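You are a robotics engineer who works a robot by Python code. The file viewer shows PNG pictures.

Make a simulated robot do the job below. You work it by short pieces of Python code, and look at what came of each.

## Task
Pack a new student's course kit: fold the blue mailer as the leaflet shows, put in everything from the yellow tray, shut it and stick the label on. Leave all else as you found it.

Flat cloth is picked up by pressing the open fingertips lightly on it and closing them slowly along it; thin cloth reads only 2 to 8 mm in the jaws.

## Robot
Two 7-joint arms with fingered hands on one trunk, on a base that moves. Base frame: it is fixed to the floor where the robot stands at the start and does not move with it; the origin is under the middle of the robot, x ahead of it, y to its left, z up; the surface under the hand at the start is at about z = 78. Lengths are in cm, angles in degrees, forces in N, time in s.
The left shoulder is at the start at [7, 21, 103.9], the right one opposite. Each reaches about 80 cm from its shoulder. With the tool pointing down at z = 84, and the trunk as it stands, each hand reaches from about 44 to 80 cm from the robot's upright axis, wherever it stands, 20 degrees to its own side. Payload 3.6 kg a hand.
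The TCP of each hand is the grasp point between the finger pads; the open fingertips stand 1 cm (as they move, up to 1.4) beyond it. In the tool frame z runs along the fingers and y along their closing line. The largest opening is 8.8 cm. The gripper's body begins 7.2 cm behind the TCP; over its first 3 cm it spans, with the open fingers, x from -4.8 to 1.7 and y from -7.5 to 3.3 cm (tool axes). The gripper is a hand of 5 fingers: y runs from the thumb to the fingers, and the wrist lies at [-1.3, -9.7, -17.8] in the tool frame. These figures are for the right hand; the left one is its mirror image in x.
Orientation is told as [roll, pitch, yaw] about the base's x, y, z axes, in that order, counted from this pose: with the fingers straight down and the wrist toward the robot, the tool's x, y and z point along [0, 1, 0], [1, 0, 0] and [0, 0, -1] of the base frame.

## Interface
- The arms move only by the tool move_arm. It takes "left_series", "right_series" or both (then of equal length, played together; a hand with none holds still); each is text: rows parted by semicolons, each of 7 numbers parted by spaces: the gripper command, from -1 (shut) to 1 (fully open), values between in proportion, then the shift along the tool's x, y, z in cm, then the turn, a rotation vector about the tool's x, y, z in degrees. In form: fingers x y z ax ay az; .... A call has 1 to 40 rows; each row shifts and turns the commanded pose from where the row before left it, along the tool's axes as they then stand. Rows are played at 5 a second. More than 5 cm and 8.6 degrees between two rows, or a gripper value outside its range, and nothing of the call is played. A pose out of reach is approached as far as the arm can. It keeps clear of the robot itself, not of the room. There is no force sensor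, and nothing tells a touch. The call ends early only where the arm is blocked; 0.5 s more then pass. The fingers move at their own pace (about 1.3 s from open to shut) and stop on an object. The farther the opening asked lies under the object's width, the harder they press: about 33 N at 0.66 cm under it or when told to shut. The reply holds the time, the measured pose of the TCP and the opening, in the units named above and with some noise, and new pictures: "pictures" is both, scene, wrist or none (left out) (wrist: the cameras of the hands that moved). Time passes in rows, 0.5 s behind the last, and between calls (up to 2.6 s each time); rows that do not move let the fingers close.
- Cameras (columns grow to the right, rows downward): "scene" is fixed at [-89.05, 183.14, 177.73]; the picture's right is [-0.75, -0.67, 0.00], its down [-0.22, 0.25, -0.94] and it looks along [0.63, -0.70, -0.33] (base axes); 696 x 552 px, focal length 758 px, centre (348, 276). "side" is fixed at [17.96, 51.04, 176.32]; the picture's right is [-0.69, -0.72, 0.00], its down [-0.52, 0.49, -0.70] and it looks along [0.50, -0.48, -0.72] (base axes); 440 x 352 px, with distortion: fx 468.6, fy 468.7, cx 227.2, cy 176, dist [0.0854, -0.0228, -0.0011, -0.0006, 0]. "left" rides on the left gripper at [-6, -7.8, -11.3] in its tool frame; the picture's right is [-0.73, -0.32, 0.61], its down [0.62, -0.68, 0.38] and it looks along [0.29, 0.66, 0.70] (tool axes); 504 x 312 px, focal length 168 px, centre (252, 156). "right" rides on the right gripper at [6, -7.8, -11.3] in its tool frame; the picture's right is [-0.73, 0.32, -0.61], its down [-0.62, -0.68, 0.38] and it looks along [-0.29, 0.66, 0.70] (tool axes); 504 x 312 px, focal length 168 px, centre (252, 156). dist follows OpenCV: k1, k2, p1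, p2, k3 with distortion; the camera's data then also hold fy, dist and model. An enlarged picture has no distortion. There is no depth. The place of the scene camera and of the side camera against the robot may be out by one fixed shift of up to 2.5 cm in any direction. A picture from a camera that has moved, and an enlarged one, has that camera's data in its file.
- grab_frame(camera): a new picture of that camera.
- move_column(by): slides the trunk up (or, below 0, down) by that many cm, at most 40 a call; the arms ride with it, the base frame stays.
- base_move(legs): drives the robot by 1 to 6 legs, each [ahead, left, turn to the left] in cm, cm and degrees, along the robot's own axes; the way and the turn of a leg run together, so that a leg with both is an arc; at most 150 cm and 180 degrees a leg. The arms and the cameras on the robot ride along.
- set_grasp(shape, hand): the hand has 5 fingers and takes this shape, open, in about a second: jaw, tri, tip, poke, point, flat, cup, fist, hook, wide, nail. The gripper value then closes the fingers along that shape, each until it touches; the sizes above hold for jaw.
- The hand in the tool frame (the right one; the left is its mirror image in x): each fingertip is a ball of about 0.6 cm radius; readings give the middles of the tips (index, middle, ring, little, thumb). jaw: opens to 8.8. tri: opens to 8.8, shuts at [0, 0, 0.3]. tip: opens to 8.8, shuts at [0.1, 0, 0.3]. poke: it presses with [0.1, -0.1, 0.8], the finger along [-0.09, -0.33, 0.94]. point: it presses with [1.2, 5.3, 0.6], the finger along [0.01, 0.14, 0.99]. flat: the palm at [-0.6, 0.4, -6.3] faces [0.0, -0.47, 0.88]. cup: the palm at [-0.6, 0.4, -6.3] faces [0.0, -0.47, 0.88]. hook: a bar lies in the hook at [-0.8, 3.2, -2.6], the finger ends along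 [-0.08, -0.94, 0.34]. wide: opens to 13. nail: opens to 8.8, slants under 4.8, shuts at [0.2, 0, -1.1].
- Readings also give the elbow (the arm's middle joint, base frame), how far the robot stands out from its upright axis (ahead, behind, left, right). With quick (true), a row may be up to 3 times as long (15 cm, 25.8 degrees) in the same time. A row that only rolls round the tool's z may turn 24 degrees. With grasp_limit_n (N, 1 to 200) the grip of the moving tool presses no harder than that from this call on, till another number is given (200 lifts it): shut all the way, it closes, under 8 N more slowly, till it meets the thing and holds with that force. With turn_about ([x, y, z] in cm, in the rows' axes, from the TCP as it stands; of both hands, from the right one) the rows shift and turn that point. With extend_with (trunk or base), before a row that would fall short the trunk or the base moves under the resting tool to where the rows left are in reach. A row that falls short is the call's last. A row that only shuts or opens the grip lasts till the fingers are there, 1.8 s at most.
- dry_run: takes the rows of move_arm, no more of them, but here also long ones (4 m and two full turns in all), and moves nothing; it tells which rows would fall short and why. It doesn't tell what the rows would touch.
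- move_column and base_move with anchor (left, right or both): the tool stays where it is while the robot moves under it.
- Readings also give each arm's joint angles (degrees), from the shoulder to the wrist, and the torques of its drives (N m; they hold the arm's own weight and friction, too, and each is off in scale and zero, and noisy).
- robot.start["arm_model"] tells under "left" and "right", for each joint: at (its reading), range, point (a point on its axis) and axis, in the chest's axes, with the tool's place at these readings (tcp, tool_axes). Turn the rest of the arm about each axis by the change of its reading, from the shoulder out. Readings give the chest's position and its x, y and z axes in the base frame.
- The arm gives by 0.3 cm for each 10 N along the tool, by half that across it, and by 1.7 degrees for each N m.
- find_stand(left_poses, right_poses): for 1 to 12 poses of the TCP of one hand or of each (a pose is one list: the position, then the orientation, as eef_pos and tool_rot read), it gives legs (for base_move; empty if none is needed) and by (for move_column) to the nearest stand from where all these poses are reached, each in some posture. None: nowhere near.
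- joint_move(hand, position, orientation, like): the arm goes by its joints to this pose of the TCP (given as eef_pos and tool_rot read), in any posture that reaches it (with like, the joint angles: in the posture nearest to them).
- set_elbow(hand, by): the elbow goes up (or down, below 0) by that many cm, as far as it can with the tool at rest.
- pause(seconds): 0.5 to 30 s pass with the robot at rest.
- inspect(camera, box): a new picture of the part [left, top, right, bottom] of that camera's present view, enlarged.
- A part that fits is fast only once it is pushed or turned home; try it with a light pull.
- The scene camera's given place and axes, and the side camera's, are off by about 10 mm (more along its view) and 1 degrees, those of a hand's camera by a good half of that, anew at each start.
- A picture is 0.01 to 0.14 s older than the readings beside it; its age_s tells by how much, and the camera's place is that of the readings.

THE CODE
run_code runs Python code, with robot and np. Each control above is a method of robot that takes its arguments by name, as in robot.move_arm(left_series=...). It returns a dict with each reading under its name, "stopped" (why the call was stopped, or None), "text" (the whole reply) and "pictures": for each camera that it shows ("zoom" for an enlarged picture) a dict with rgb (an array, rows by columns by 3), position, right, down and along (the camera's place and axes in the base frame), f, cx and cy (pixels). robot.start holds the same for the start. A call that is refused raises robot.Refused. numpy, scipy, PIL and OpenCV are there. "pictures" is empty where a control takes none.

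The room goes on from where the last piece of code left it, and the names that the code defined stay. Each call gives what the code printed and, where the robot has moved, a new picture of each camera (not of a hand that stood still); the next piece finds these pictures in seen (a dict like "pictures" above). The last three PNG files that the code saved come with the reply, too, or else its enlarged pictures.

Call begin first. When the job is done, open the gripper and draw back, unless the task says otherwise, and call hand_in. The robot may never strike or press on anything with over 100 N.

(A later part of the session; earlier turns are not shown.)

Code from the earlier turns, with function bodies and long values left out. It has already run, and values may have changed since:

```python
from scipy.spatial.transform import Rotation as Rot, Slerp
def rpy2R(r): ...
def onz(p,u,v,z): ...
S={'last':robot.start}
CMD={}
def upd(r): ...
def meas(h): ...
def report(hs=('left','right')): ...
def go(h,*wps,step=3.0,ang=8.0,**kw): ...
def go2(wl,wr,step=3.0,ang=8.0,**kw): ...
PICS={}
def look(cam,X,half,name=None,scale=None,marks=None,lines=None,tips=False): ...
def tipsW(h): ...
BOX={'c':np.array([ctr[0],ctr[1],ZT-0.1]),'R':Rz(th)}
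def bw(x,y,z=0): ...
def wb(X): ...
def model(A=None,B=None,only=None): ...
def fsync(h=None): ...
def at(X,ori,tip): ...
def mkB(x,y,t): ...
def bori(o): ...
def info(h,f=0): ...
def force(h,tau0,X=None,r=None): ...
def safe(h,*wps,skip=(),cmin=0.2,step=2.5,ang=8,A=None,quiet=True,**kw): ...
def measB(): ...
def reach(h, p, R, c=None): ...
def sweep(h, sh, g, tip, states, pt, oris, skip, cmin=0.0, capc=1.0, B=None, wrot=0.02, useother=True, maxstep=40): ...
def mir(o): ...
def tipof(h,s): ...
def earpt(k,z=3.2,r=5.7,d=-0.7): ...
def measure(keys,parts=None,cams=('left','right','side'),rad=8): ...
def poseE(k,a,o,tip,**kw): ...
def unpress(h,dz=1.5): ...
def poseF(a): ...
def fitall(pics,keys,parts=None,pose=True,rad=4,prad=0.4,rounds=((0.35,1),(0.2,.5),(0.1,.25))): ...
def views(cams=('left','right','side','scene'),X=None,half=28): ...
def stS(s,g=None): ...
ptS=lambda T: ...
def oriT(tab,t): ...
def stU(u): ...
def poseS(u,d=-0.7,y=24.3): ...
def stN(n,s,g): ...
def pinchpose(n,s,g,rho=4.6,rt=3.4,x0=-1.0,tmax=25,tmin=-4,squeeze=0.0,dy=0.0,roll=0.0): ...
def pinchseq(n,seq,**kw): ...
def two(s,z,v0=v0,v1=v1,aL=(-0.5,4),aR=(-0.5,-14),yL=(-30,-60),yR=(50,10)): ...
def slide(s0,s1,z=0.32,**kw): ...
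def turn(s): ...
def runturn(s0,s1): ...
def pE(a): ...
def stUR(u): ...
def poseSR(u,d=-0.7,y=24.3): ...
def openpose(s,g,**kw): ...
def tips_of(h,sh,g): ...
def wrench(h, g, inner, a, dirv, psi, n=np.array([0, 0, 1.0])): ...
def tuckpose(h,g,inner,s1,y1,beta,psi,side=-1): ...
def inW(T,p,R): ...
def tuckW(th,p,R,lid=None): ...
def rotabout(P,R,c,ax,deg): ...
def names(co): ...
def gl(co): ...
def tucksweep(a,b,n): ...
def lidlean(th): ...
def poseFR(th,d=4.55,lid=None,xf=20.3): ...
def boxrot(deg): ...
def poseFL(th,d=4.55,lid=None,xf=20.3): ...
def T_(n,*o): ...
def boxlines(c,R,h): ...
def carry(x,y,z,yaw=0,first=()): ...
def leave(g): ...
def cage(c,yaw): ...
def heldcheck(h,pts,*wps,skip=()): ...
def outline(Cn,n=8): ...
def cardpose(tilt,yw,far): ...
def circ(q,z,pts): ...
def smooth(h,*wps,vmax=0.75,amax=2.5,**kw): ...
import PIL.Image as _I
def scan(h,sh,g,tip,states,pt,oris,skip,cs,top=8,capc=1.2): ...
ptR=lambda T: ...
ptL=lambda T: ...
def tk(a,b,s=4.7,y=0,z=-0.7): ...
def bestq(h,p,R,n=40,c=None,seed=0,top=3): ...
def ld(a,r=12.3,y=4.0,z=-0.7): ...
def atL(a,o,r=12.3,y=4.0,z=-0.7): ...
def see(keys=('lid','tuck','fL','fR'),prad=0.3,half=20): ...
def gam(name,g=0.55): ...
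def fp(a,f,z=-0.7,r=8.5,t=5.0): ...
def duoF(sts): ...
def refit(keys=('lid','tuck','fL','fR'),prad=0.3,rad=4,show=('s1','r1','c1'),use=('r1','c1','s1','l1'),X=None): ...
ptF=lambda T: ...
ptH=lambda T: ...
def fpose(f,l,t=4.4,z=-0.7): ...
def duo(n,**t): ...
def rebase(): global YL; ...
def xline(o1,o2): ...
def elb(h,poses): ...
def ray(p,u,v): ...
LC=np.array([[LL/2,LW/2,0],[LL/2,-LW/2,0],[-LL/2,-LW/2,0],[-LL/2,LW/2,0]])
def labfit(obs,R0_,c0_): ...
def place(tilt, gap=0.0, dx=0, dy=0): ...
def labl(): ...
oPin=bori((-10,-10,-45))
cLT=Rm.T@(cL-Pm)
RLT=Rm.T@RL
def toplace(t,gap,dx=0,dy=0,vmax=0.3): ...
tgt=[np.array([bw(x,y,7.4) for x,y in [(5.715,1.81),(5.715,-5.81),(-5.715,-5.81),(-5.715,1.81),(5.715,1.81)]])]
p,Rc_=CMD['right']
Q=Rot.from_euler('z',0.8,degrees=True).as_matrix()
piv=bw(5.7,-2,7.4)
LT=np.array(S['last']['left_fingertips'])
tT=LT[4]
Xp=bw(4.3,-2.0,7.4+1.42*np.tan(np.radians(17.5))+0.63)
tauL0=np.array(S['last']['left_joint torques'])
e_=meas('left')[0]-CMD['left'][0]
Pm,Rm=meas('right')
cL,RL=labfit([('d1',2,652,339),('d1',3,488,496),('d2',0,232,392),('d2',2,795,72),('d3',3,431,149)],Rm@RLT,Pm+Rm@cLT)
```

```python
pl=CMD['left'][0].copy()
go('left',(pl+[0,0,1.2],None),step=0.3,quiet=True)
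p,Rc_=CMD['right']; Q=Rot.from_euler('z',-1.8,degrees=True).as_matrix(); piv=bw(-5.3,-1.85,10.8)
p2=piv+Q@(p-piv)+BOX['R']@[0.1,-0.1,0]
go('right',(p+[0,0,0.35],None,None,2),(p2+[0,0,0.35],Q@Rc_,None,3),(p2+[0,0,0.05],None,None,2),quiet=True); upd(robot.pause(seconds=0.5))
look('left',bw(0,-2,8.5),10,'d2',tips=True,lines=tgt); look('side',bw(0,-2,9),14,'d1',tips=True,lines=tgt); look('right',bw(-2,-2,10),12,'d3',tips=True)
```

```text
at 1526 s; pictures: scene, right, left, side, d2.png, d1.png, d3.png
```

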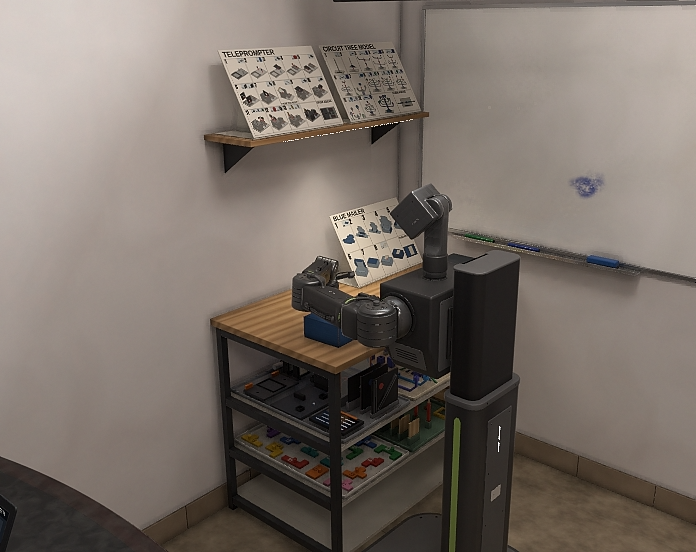

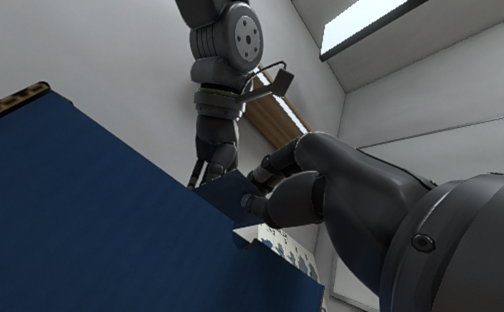

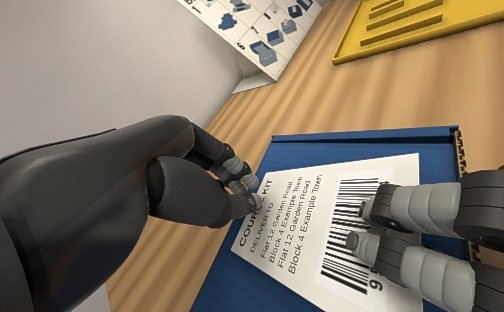

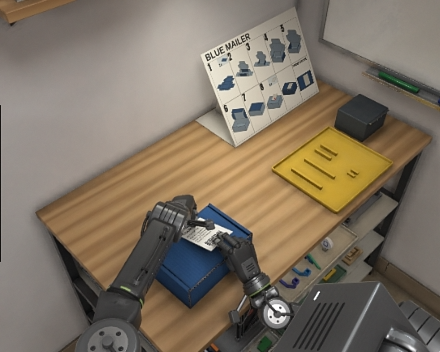

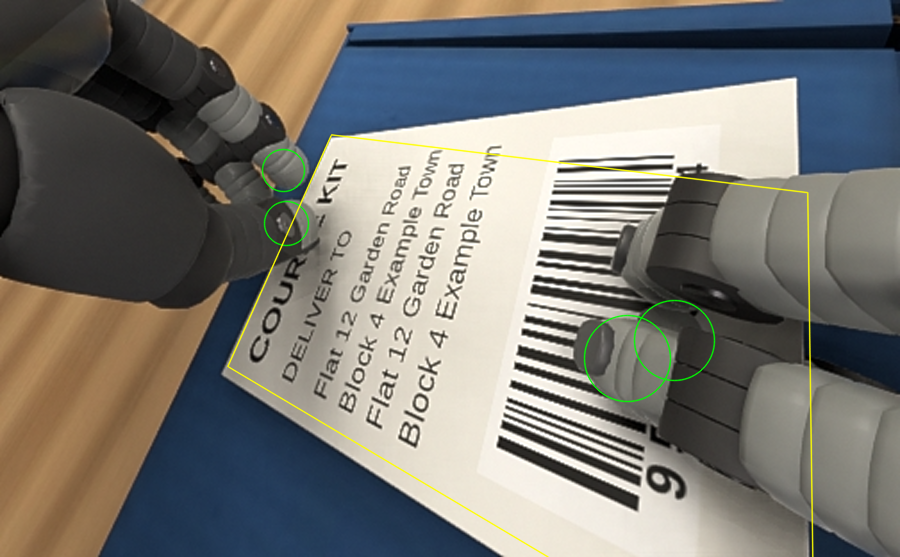

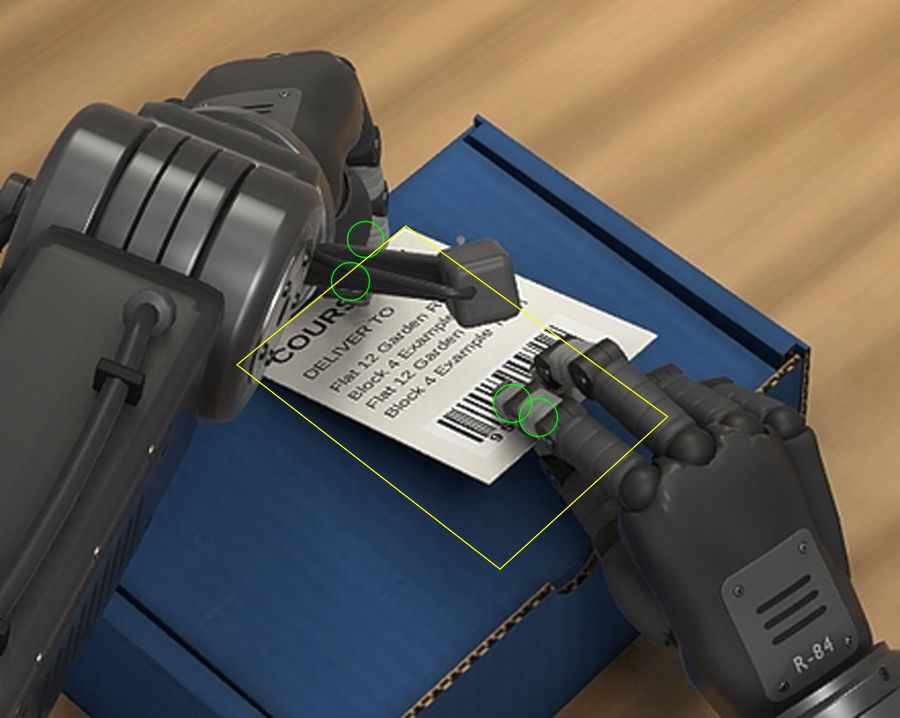

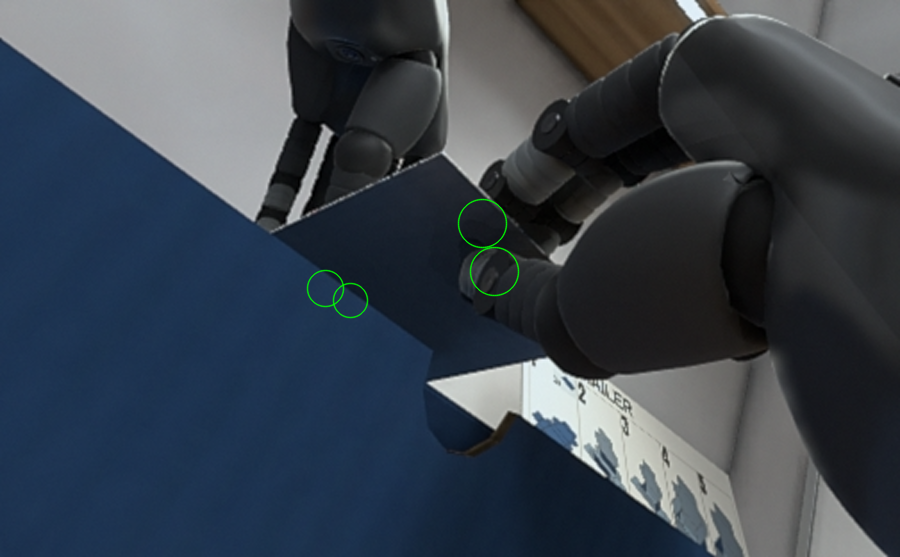

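```python
go('left',(pl+[0,0,0.15],None),step=0.25,quiet=True); upd(robot.pause(seconds=0.5)); print('F',force('left',tauL0).round(1))
bx=BOX['R'][:,0]
go('right',(None,None,-0.72,4),quiet=True); upd(robot.pause(seconds=0.6)); print(S['last']['right_gripper_width'],[wb(t) for t in tipsW('right')[[0,4]]])
look('side',bw(0,-2,9),14,'d0',tips=True,lines=tgt)
pr=CMD['right'][0]
go2([(pl+[0,0,0.05],None,None,6),(pl+[0,0,-0.35],None,None,6)],[(pr-bx*1.5-[0,0,0.1],None,None,6),(pr-bx*3.6-[0,0,0.1],None,None,6)],quiet=True); upd(robot.pause(seconds=0.8)); info('left',4); print('F',force('left',tauL0).round(1))
look('left',bw(0,-2,8),10,'d2',tips=True,lines=tgt); look('side',bw(0,-2,9),14,'d1',tips=True,lines=tgt)
```

```text
F [-1.1 -0.8 -6.7]
1.05 [array([-3.39, -1.04, 11.58]), array([-3.92, -1.49,  9.27])]
left err [0.08 0.09 0.4 ] tip [ 4.05 -1.91  8.1 ] [-0.05, -0.87, 0.23] tau [12.61, -1.64, 3.51, -1.13, 0.18, 0.29, 0.02]
F [ 2.  -3.5 -6.7]
at 1534 s; pictures: scene, right, left, side, d0.png, d2.png, d1.png
```

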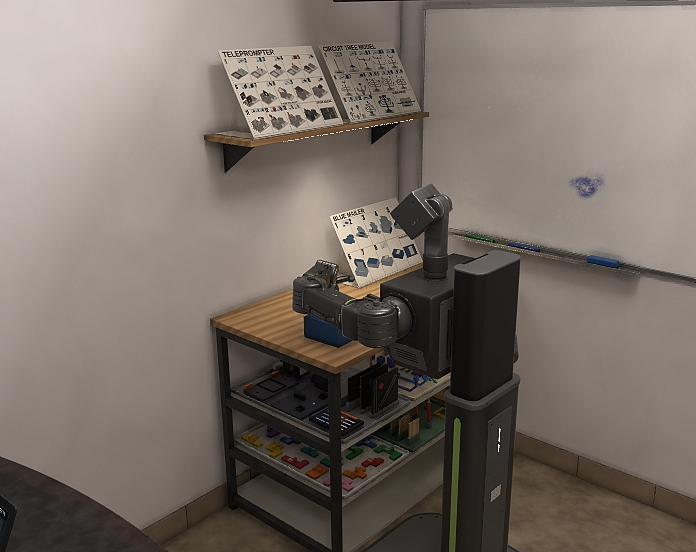

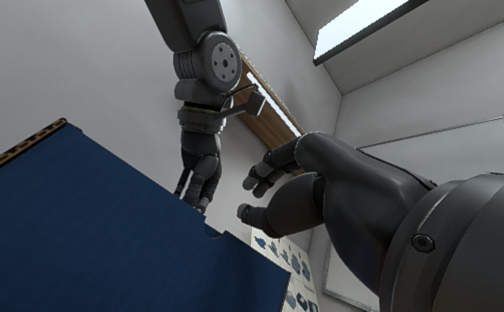

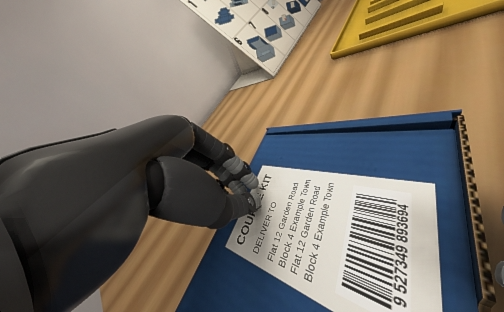

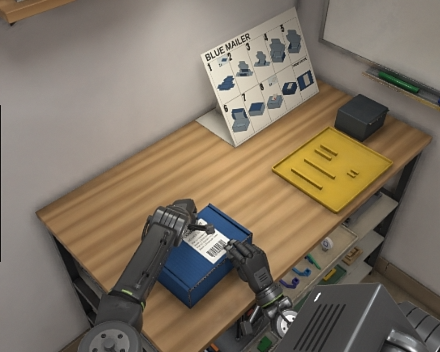

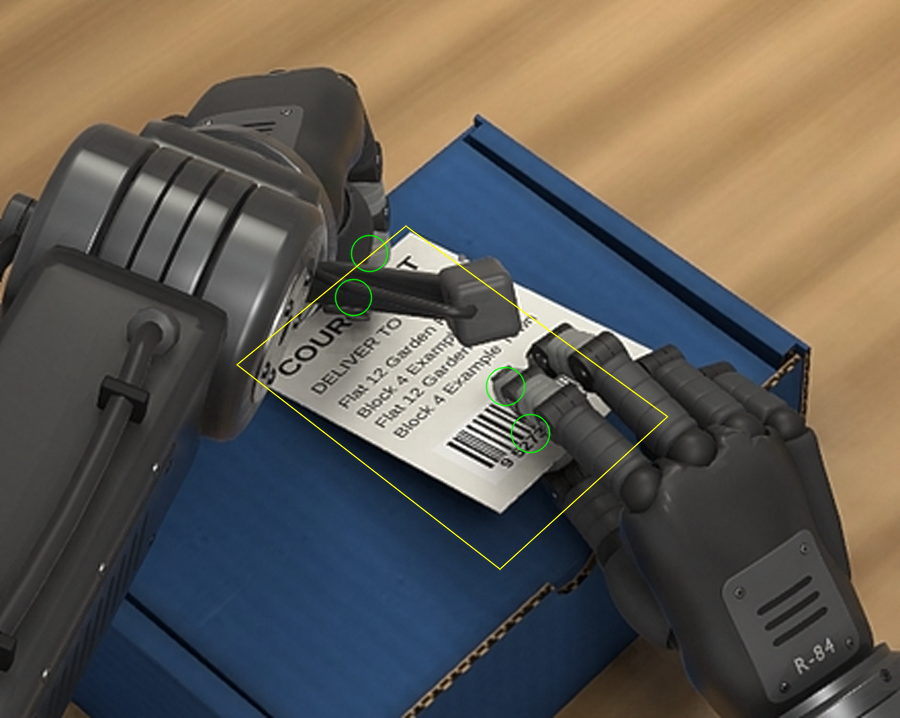

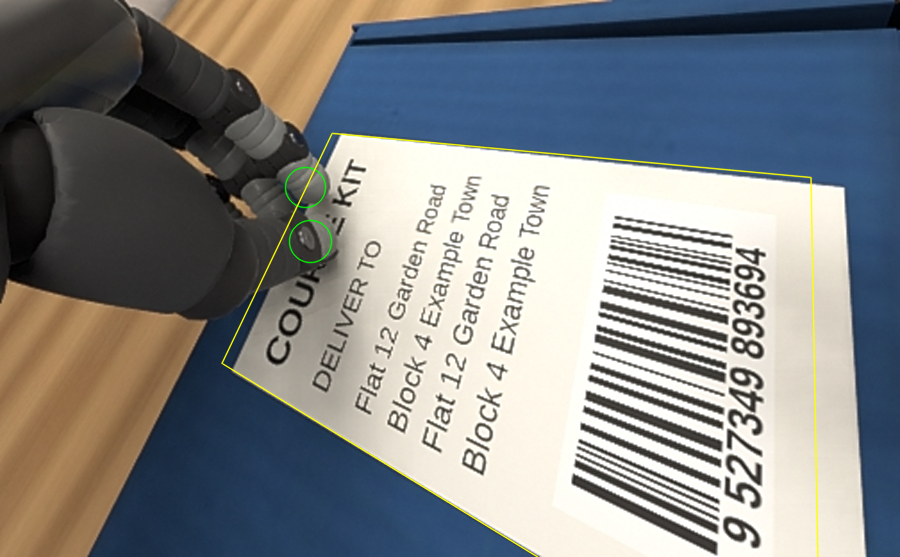

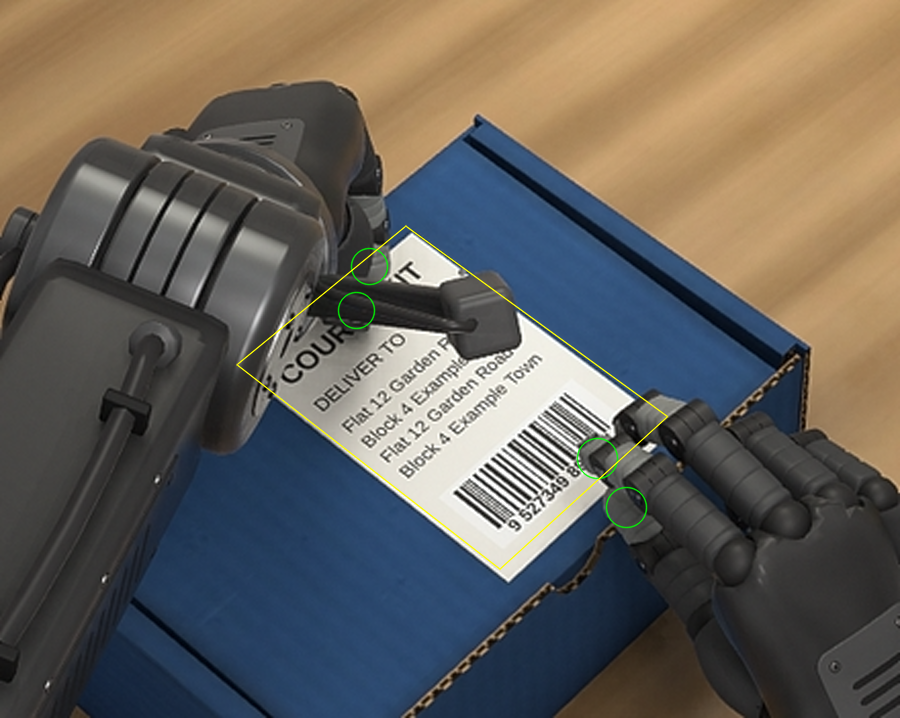

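```python
go('left',(CMD['left'][0]-[0,0,0.2],None),step=0.2,quiet=True); upd(robot.pause(seconds=1.0)); print('F',force('left',tauL0).round(1))
pr=CMD['right'][0]
safe('right',(pr+[-0.5,0,2.5],None),([61,-6,93],rpy2R((0,-75,-12))),([60,-14,95],rpy2R((0,-70,-15))),cmin=0.5)
go('left',(CMD['left'][0]+[0,0,2.0],None),step=0.4,quiet=True)
oPr=bori((-5,-5,-50)); LT=np.array(S['last']['left_fingertips']); tM=LT[[0,1,4]].mean(0); low=(LT@oPr.T)[:,2].min()-(oPr@tM)[2]
def dab(x,y,depth=0.7,hold=1.2):
    zs=7.45-0.035*(7-x)
    X=bw(x,y,zs+0.6-low)
    go('left',at(X+[0,0,1.3],oPr,tM),step=1.5,quiet=True); t0=np.array(S['last']['left_joint torques']); e=meas('left')[0]-CMD['left'][0]
    go('left',at(X-e-[0,0,depth],oPr,tM),step=0.4,quiet=True); upd(robot.pause(seconds=hold))
    print((x,y),'F',force('left',t0).round(1),'tips z',[float(wb(t)[2]) for t in tipsW('left')[[0,1,4]]])
    go('left',at(X+[0,0,1.3],oPr,tM),step=0.6,quiet=True)
dab(-0.3,-2,depth=0.6,hold=2); dab(-4,-2,depth=0.6)
look('left',bw(0,-2,8),12,'d2',lines=tgt)
```

```text
F [  3.5  -4.9 -11.6]
path right (1.83, 't4', 'F', '1/37') other hand (4.1, 'f0', 'cam')
dry right 6 ok
(-0.3, -2) F [  0.4  -2.8 -12.5] tips z [7.972588492247198, 7.889995551434978, 7.894341394901417]
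(-4, -2) F [ 0.  -1.3 -8.7] tips z [7.880382037500922, 7.7466137395848165, 7.696351177845884]
at 1551 s; pictures: scene, right, left, side, d2.png
```

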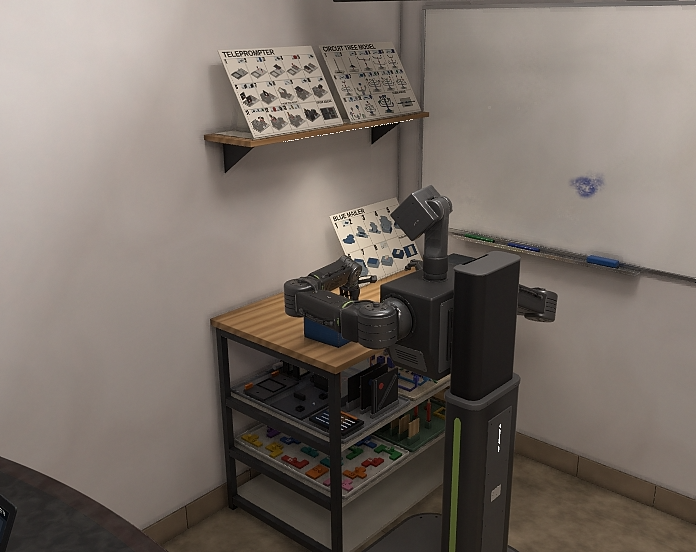

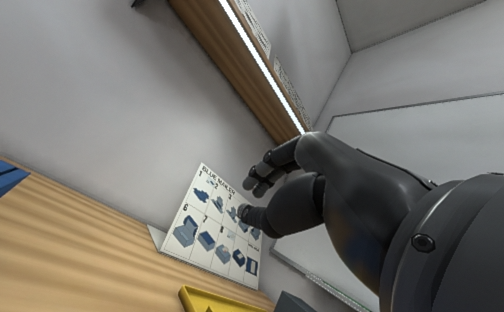

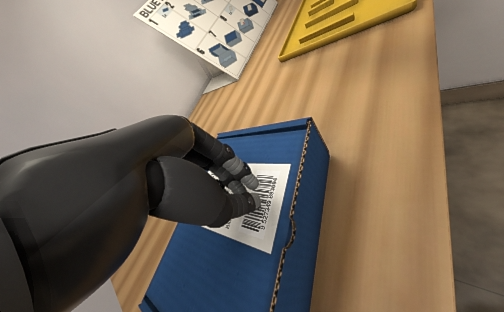

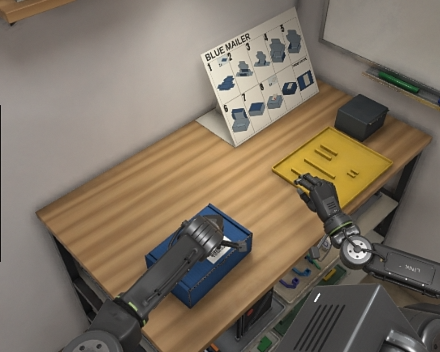

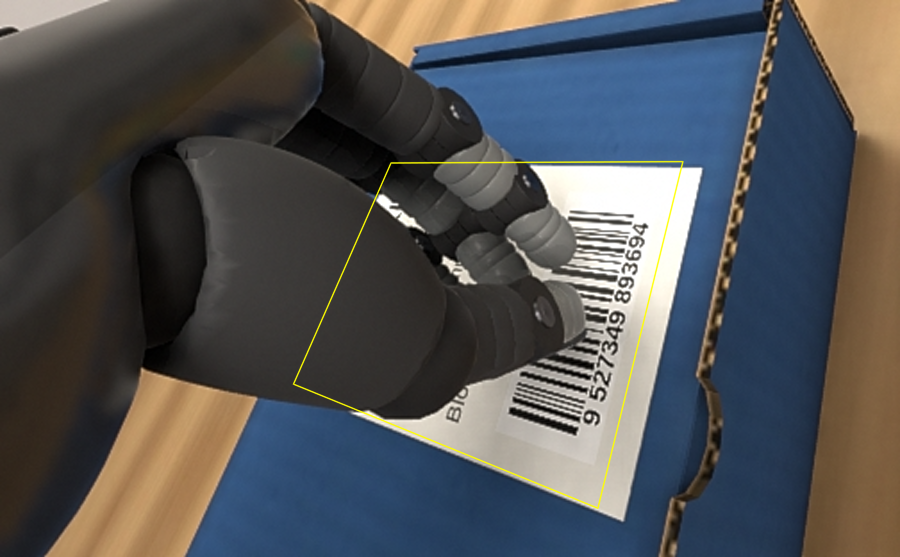

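```python
for x,y in [(-4.4,0.2),(-4.4,-4.2),(-0.3,-4.2),(3.7,-4.2),(3.7,0.2),(-0.3,0.2)]: dab(x,y,depth=0.55,hold=0.8)
park=at(bw(0,14,14),oPr,tM)
go('left',(CMD['left'][0]+[0,0,3],None),park,quiet=True); upd(robot.pause(seconds=0.5))
look('side',bw(0,-2,7),13,'e0')
X=bw(-0.5,-2,7.45-0.035*7.5+0.6-low)
go('left',at(X+[0,0,3],oPr,tM),at(X+[0,0,1.0],oPr,tM),quiet=True); t0=np.array(S['last']['left_joint torques']); e=meas('left')[0]-CMD['left'][0]
go('left',at(X-e-[0,0,0.12],oPr,tM),step=0.3,quiet=True); print(force('left',t0).round(1))
go('left',(CMD['left'][0]+BOX['R'][:,0]*0.7,None),step=0.12,quiet=True); print(force('left',t0).round(1))
go('left',(CMD['left'][0]+[0,0,3],None),step=0.6,quiet=True); go('left',park,quiet=True); upd(robot.pause(seconds=0.5))
look('side',bw(0,-2,7),13,'e1')
```

```text
(-4.4, 0.2) F [-0.5  0.4 -8.6] tips z [7.792138230771627, 7.6564161746206025, 7.695727942918211]
(-4.4, -4.2) F [-1.5  0.8 -8.5] tips z [7.7412597291676235, 7.614382622837624, 7.66828542724096]
(-0.3, -4.2) F [-2.3  1.3 -9.5] tips z [7.699340085800998, 7.620647557462746, 7.770348244659175]
(3.7, -4.2) F [ 0.2 -0.  -8.6] tips z [7.976969045389481, 7.982794640601824, 7.955407491585731]
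(3.7, 0.2) F [ 0.   0.  -9.5] tips z [8.010318770418806, 7.961419860447862, 7.999892330563654]
(-0.3, 0.2) F [  1.1  -2.  -12. ] tips z [7.807948040960454, 7.768850406587362, 7.8916904868399484]
[ 0.5  0.7 -2.2]
[ 0.9  0.5 -2.1]
at 1592 s; pictures: scene, left, side, e0.png, e1.png
```

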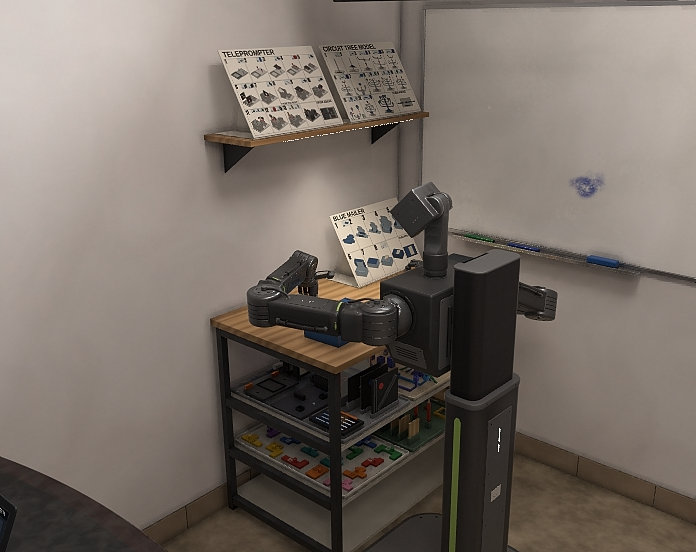

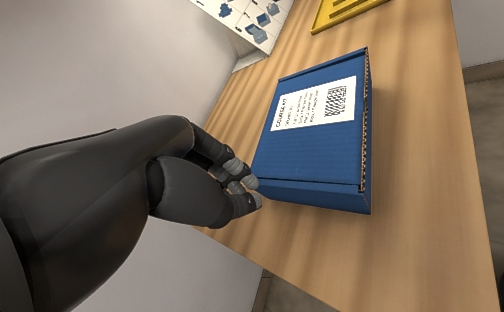

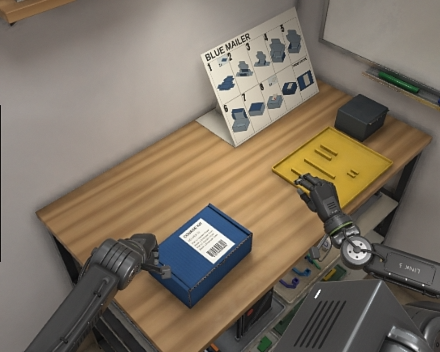

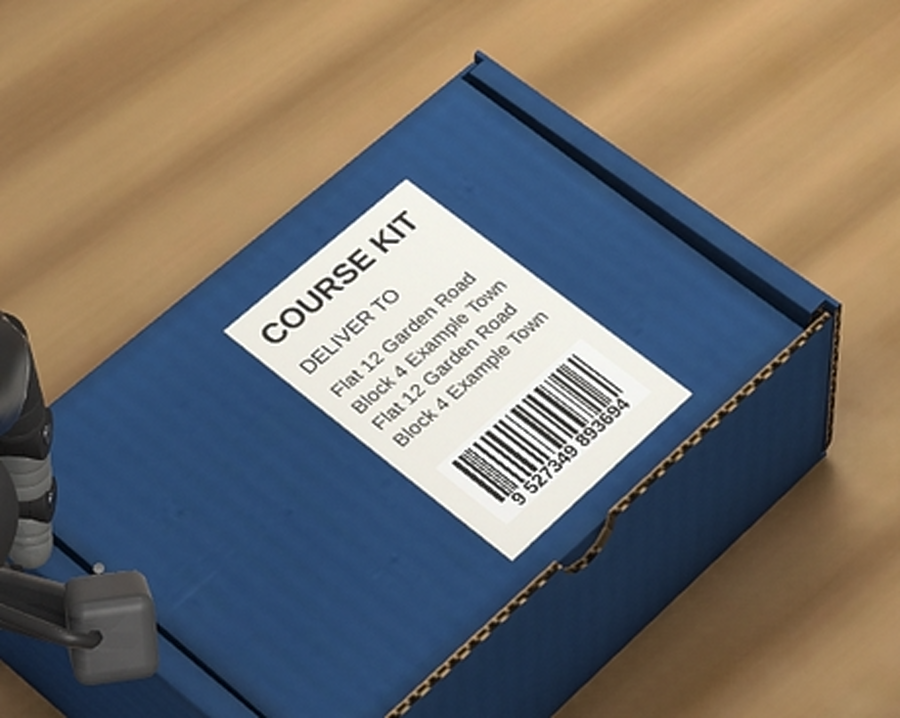

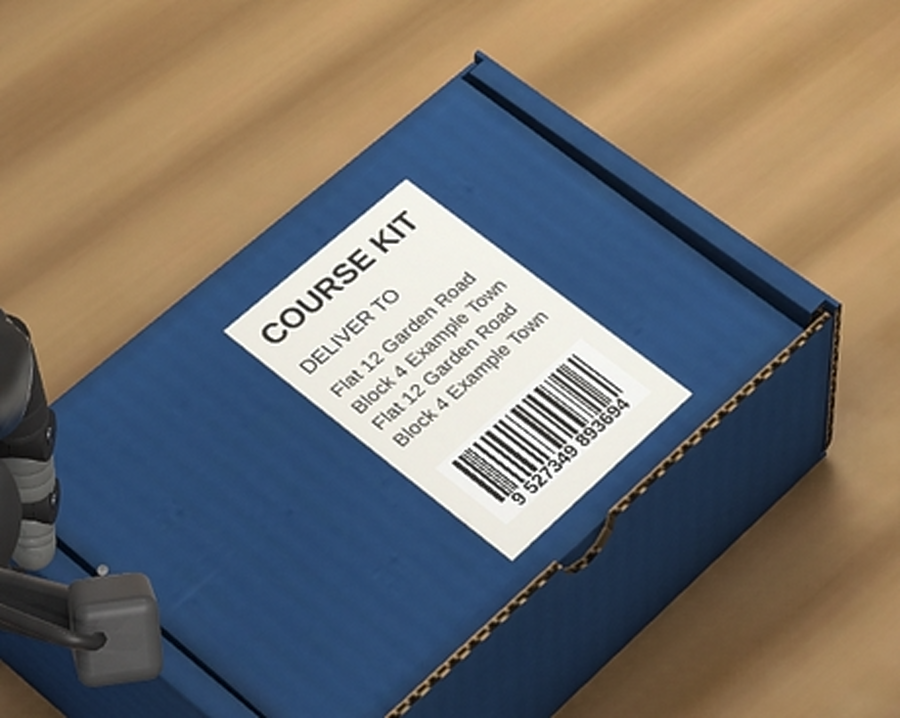

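```python
go('left',at(bw(0,-2,11),oPr,tM),quiet=True)
dab(-0.3,-2,depth=0.85,hold=2.5)
go('left',(CMD['left'][0]+[0,0,4],None),quiet=True)
safe('left',([62,30,97],bori((0,0,-55))),cmin=1.0)
r=upd(robot.move_column(by=10)); fsync()
r=upd(robot.base_move(legs=[[-14,-14,0]])); print(r['stopped'],r['robot x, y, heading'],r['stands out']); fsync()
go2([(None,None,1,6)],[(None,None,1,6)],quiet=True,grasp_limit_n=200); upd(robot.pause(seconds=10)); report(('left','right'))
look('side',bw(0,0,6),16,'f1'); look('scene',bw(0,0,6),16,'f2'); look('scene',[60,-20,90],75,'f3')
```

```text
(-0.3, -2) F [ -1.   -0.3 -16.2] tips z [7.885014263847879, 7.822548279074368, 7.877085057058508]
path left (5.46, 't1', 'lid', '1/34') other hand (20.2, 'cam', 'cam')
dry left 5 ok
None [-0.83, 14.73, -0.1] [54.1, 26.7, 43.0, 55.7]
left pos [ 47.97  16.06 107.33] rpy [  0.2  -0.1 -50.6] w 8.73 err [-0. -0.  0.] aerr 0.0 q [97, 36, -83, 110, 83, -65, 27]
right pos [ 45.91 -28.07 104.85] rpy [  0. -70. -15.] w 8.61 err [ 0.   -0.01  0.  ] aerr 0.0 q [-42, 59, 25, 130, -58, -41, 112]
at 1624 s; pictures: scene, right, left, side, f1.png, f2.png, f3.png
```

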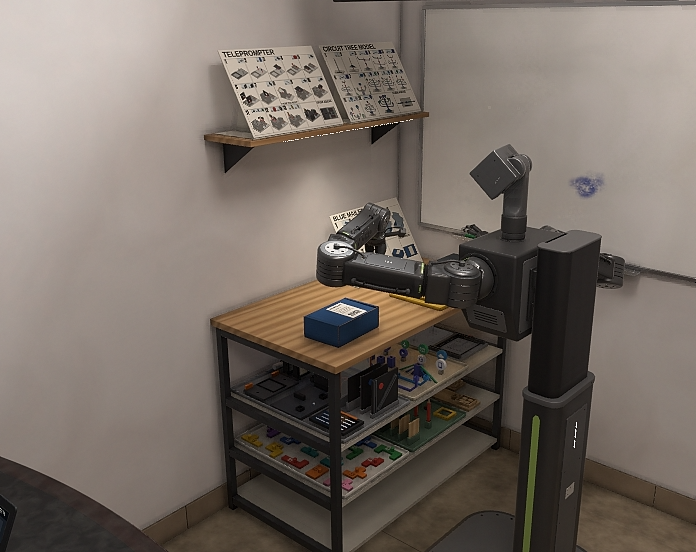

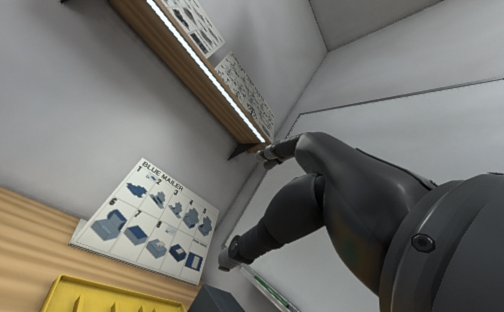

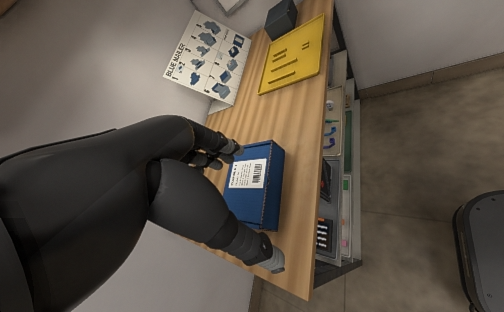

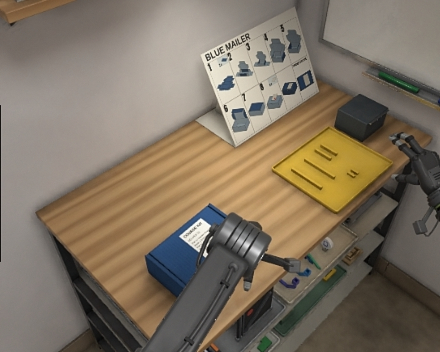

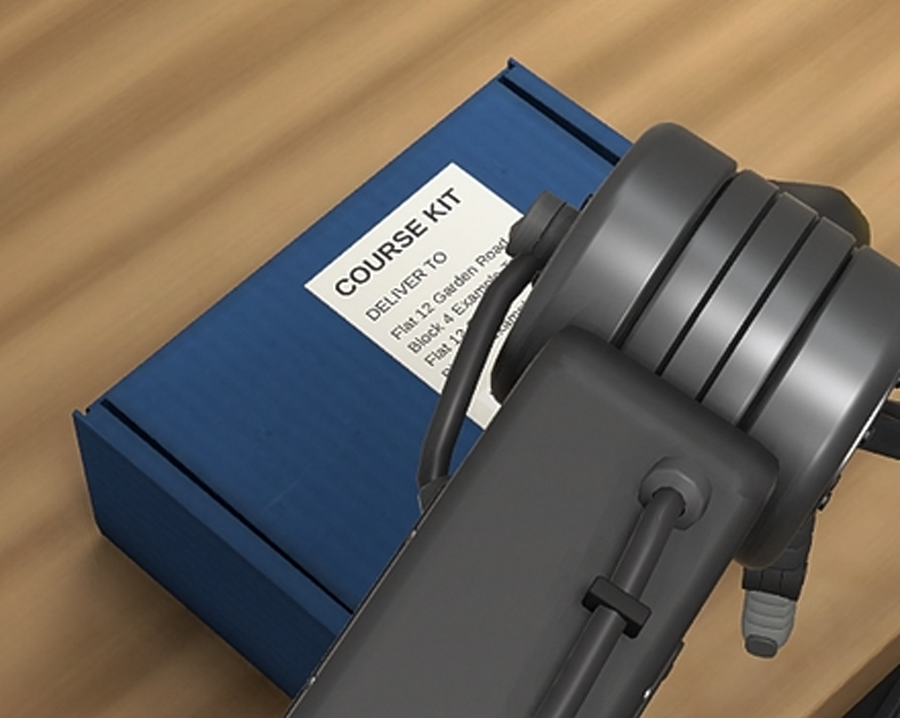

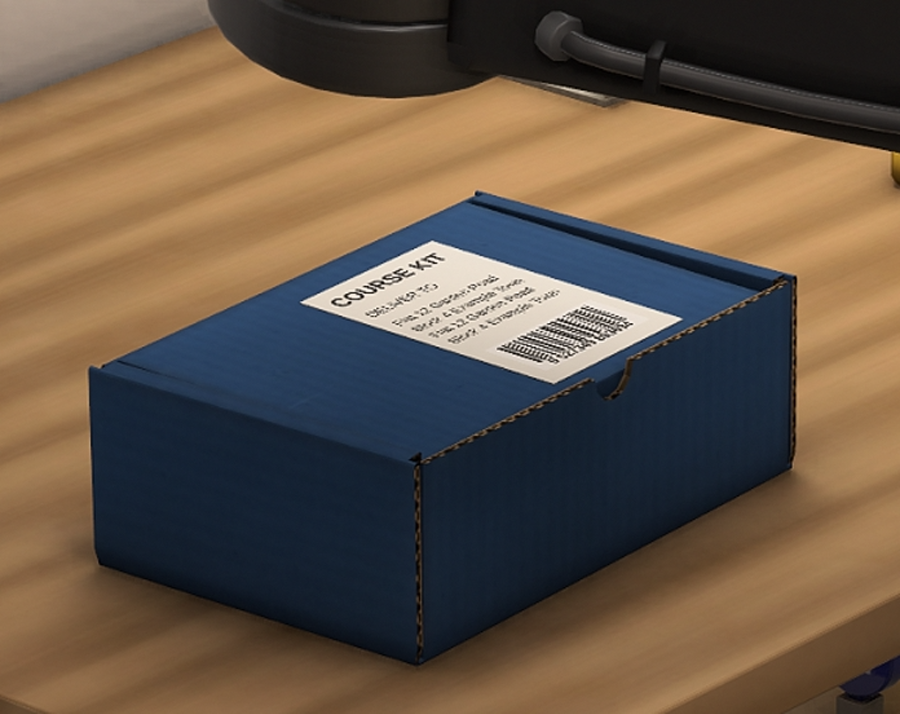

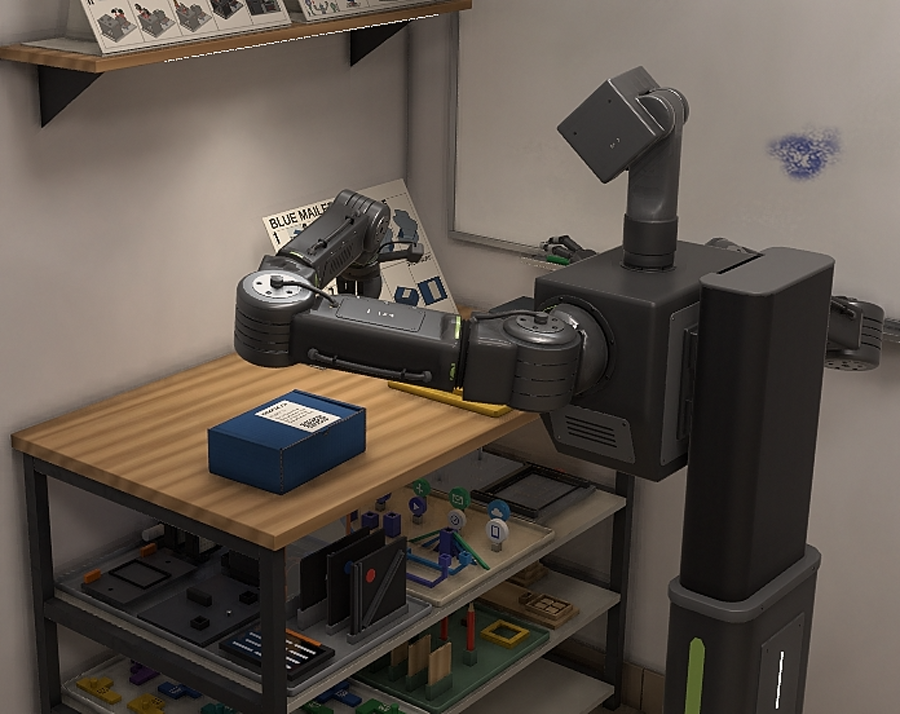

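```python
r=upd(robot.base_move(legs=[[-14,6,0]])); print(r['stopped'],r['robot x, y, heading']); fsync()
pts=[wb(onz(PICS['e1'],u,v,BOX['c'][2]+z)) for u,v,z in [(224,329,7.4),(406,180,7.4),(691,393,7.05),(512,559,7.05)]]; print(np.round(pts,2),np.mean(pts,0).round(2))
a=robot.start['pictures']['side']['rgb']; b=robot.grab_frame(camera='side')['pictures']['side']['rgb']
_I.fromarray(np.hstack([a,b])).resize((1760,704)).save('cmp.png')
a=robot.start['pictures']['scene']['rgb']; b=robot.grab_frame(camera='scene')['pictures']['scene']['rgb']
_I.fromarray(np.hstack([a[:,180:],b[:,180:]])).resize((1548,828)).save('cmp2.png')
look('side',bw(0,0,6),16,'f1')
```

```text
None [-14.87, 21.09, -0.1]
[[ 5.4   1.79  7.4 ]
 [ 5.38 -5.72  7.4 ]
 [-5.97 -5.78  7.05]
 [-6.03  1.77  7.05]] [-0.31 -1.99  7.23]
at 1627 s; pictures: scene, right, left, side, cmp.png, cmp2.png, f1.png
```

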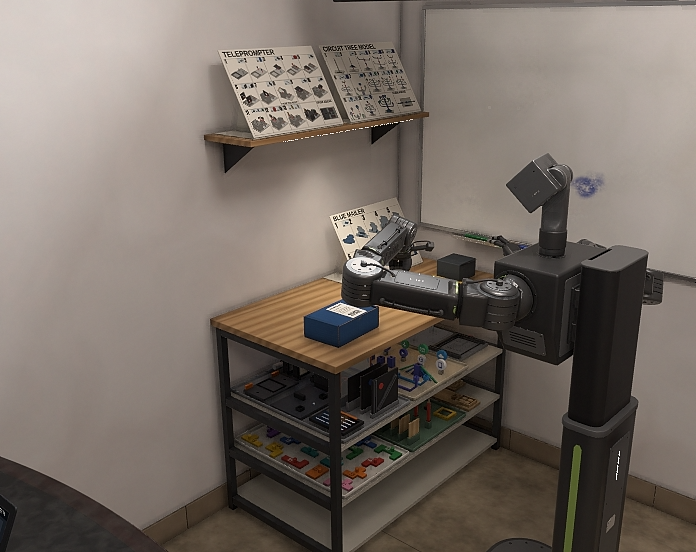

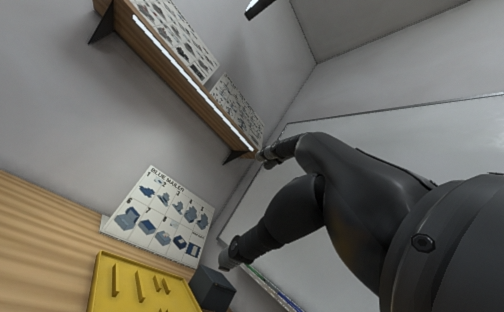

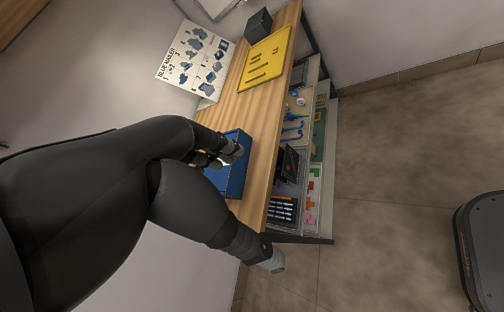

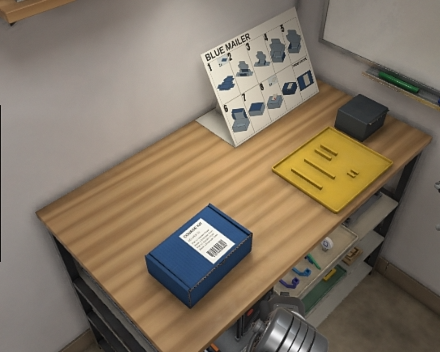

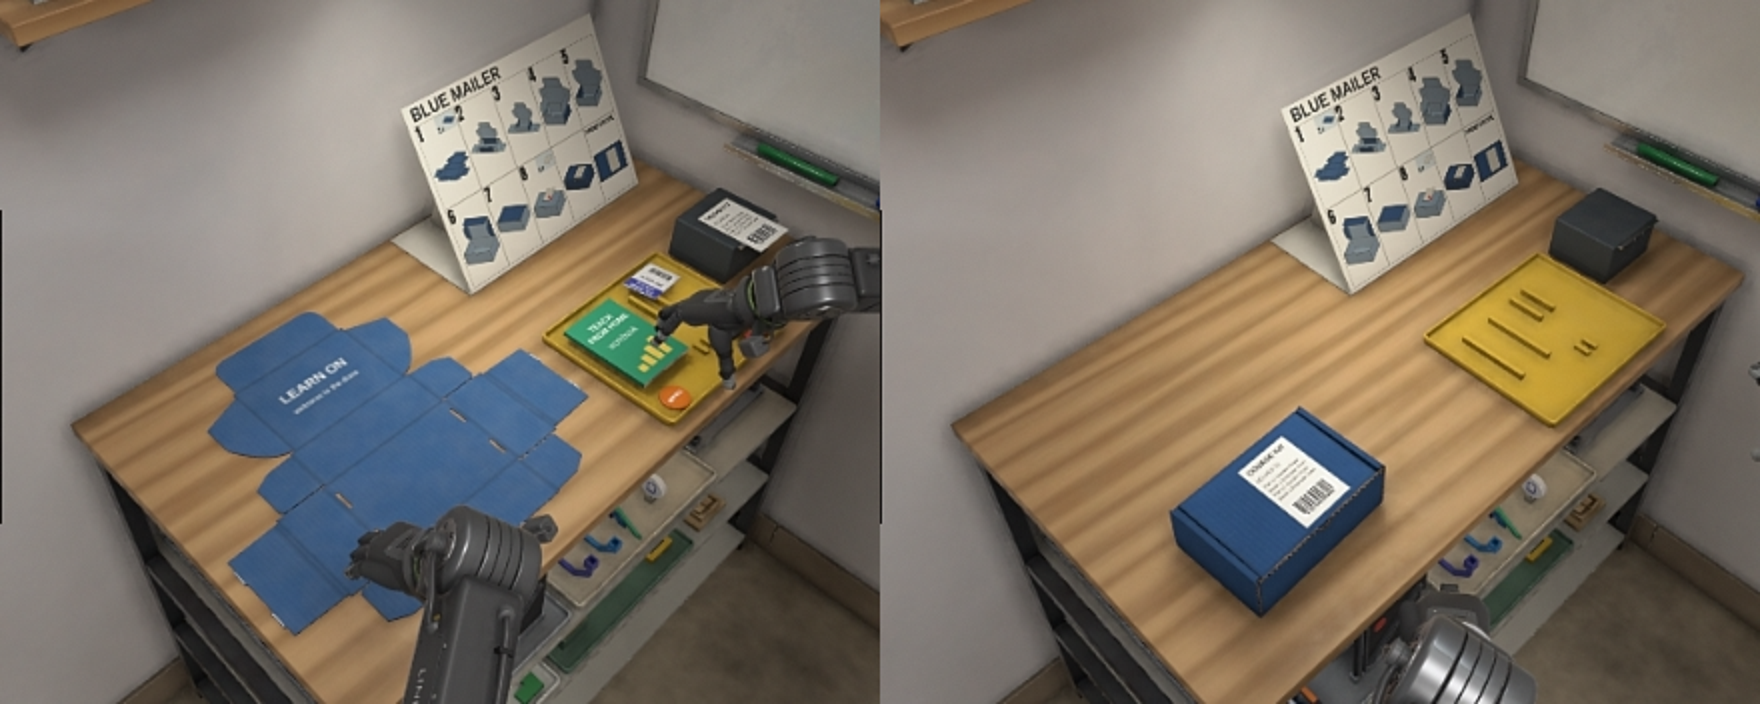

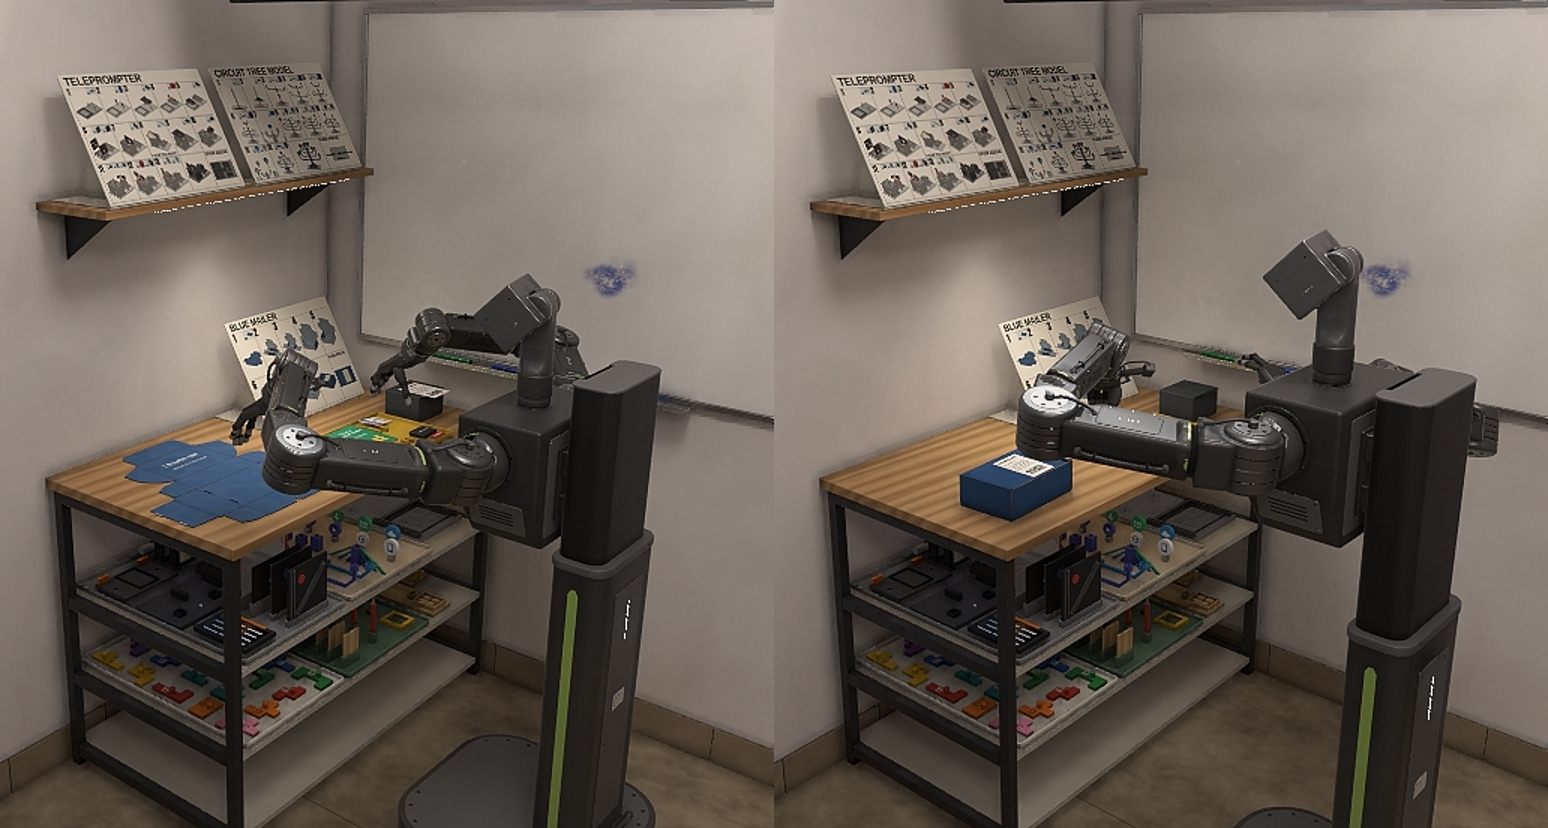

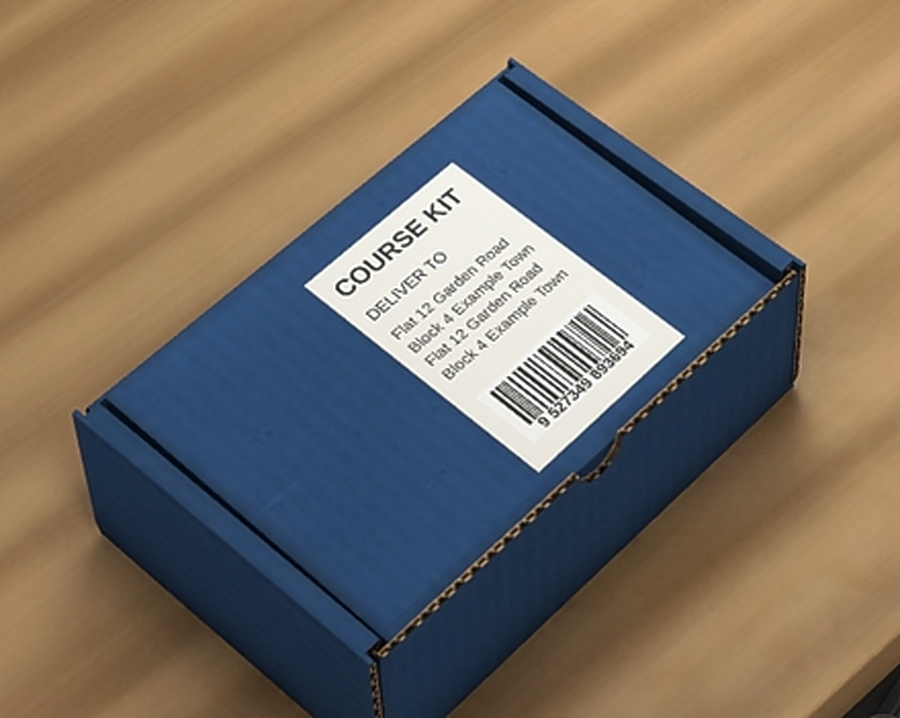

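Request:
hand_in()

```text
Handed in.
```

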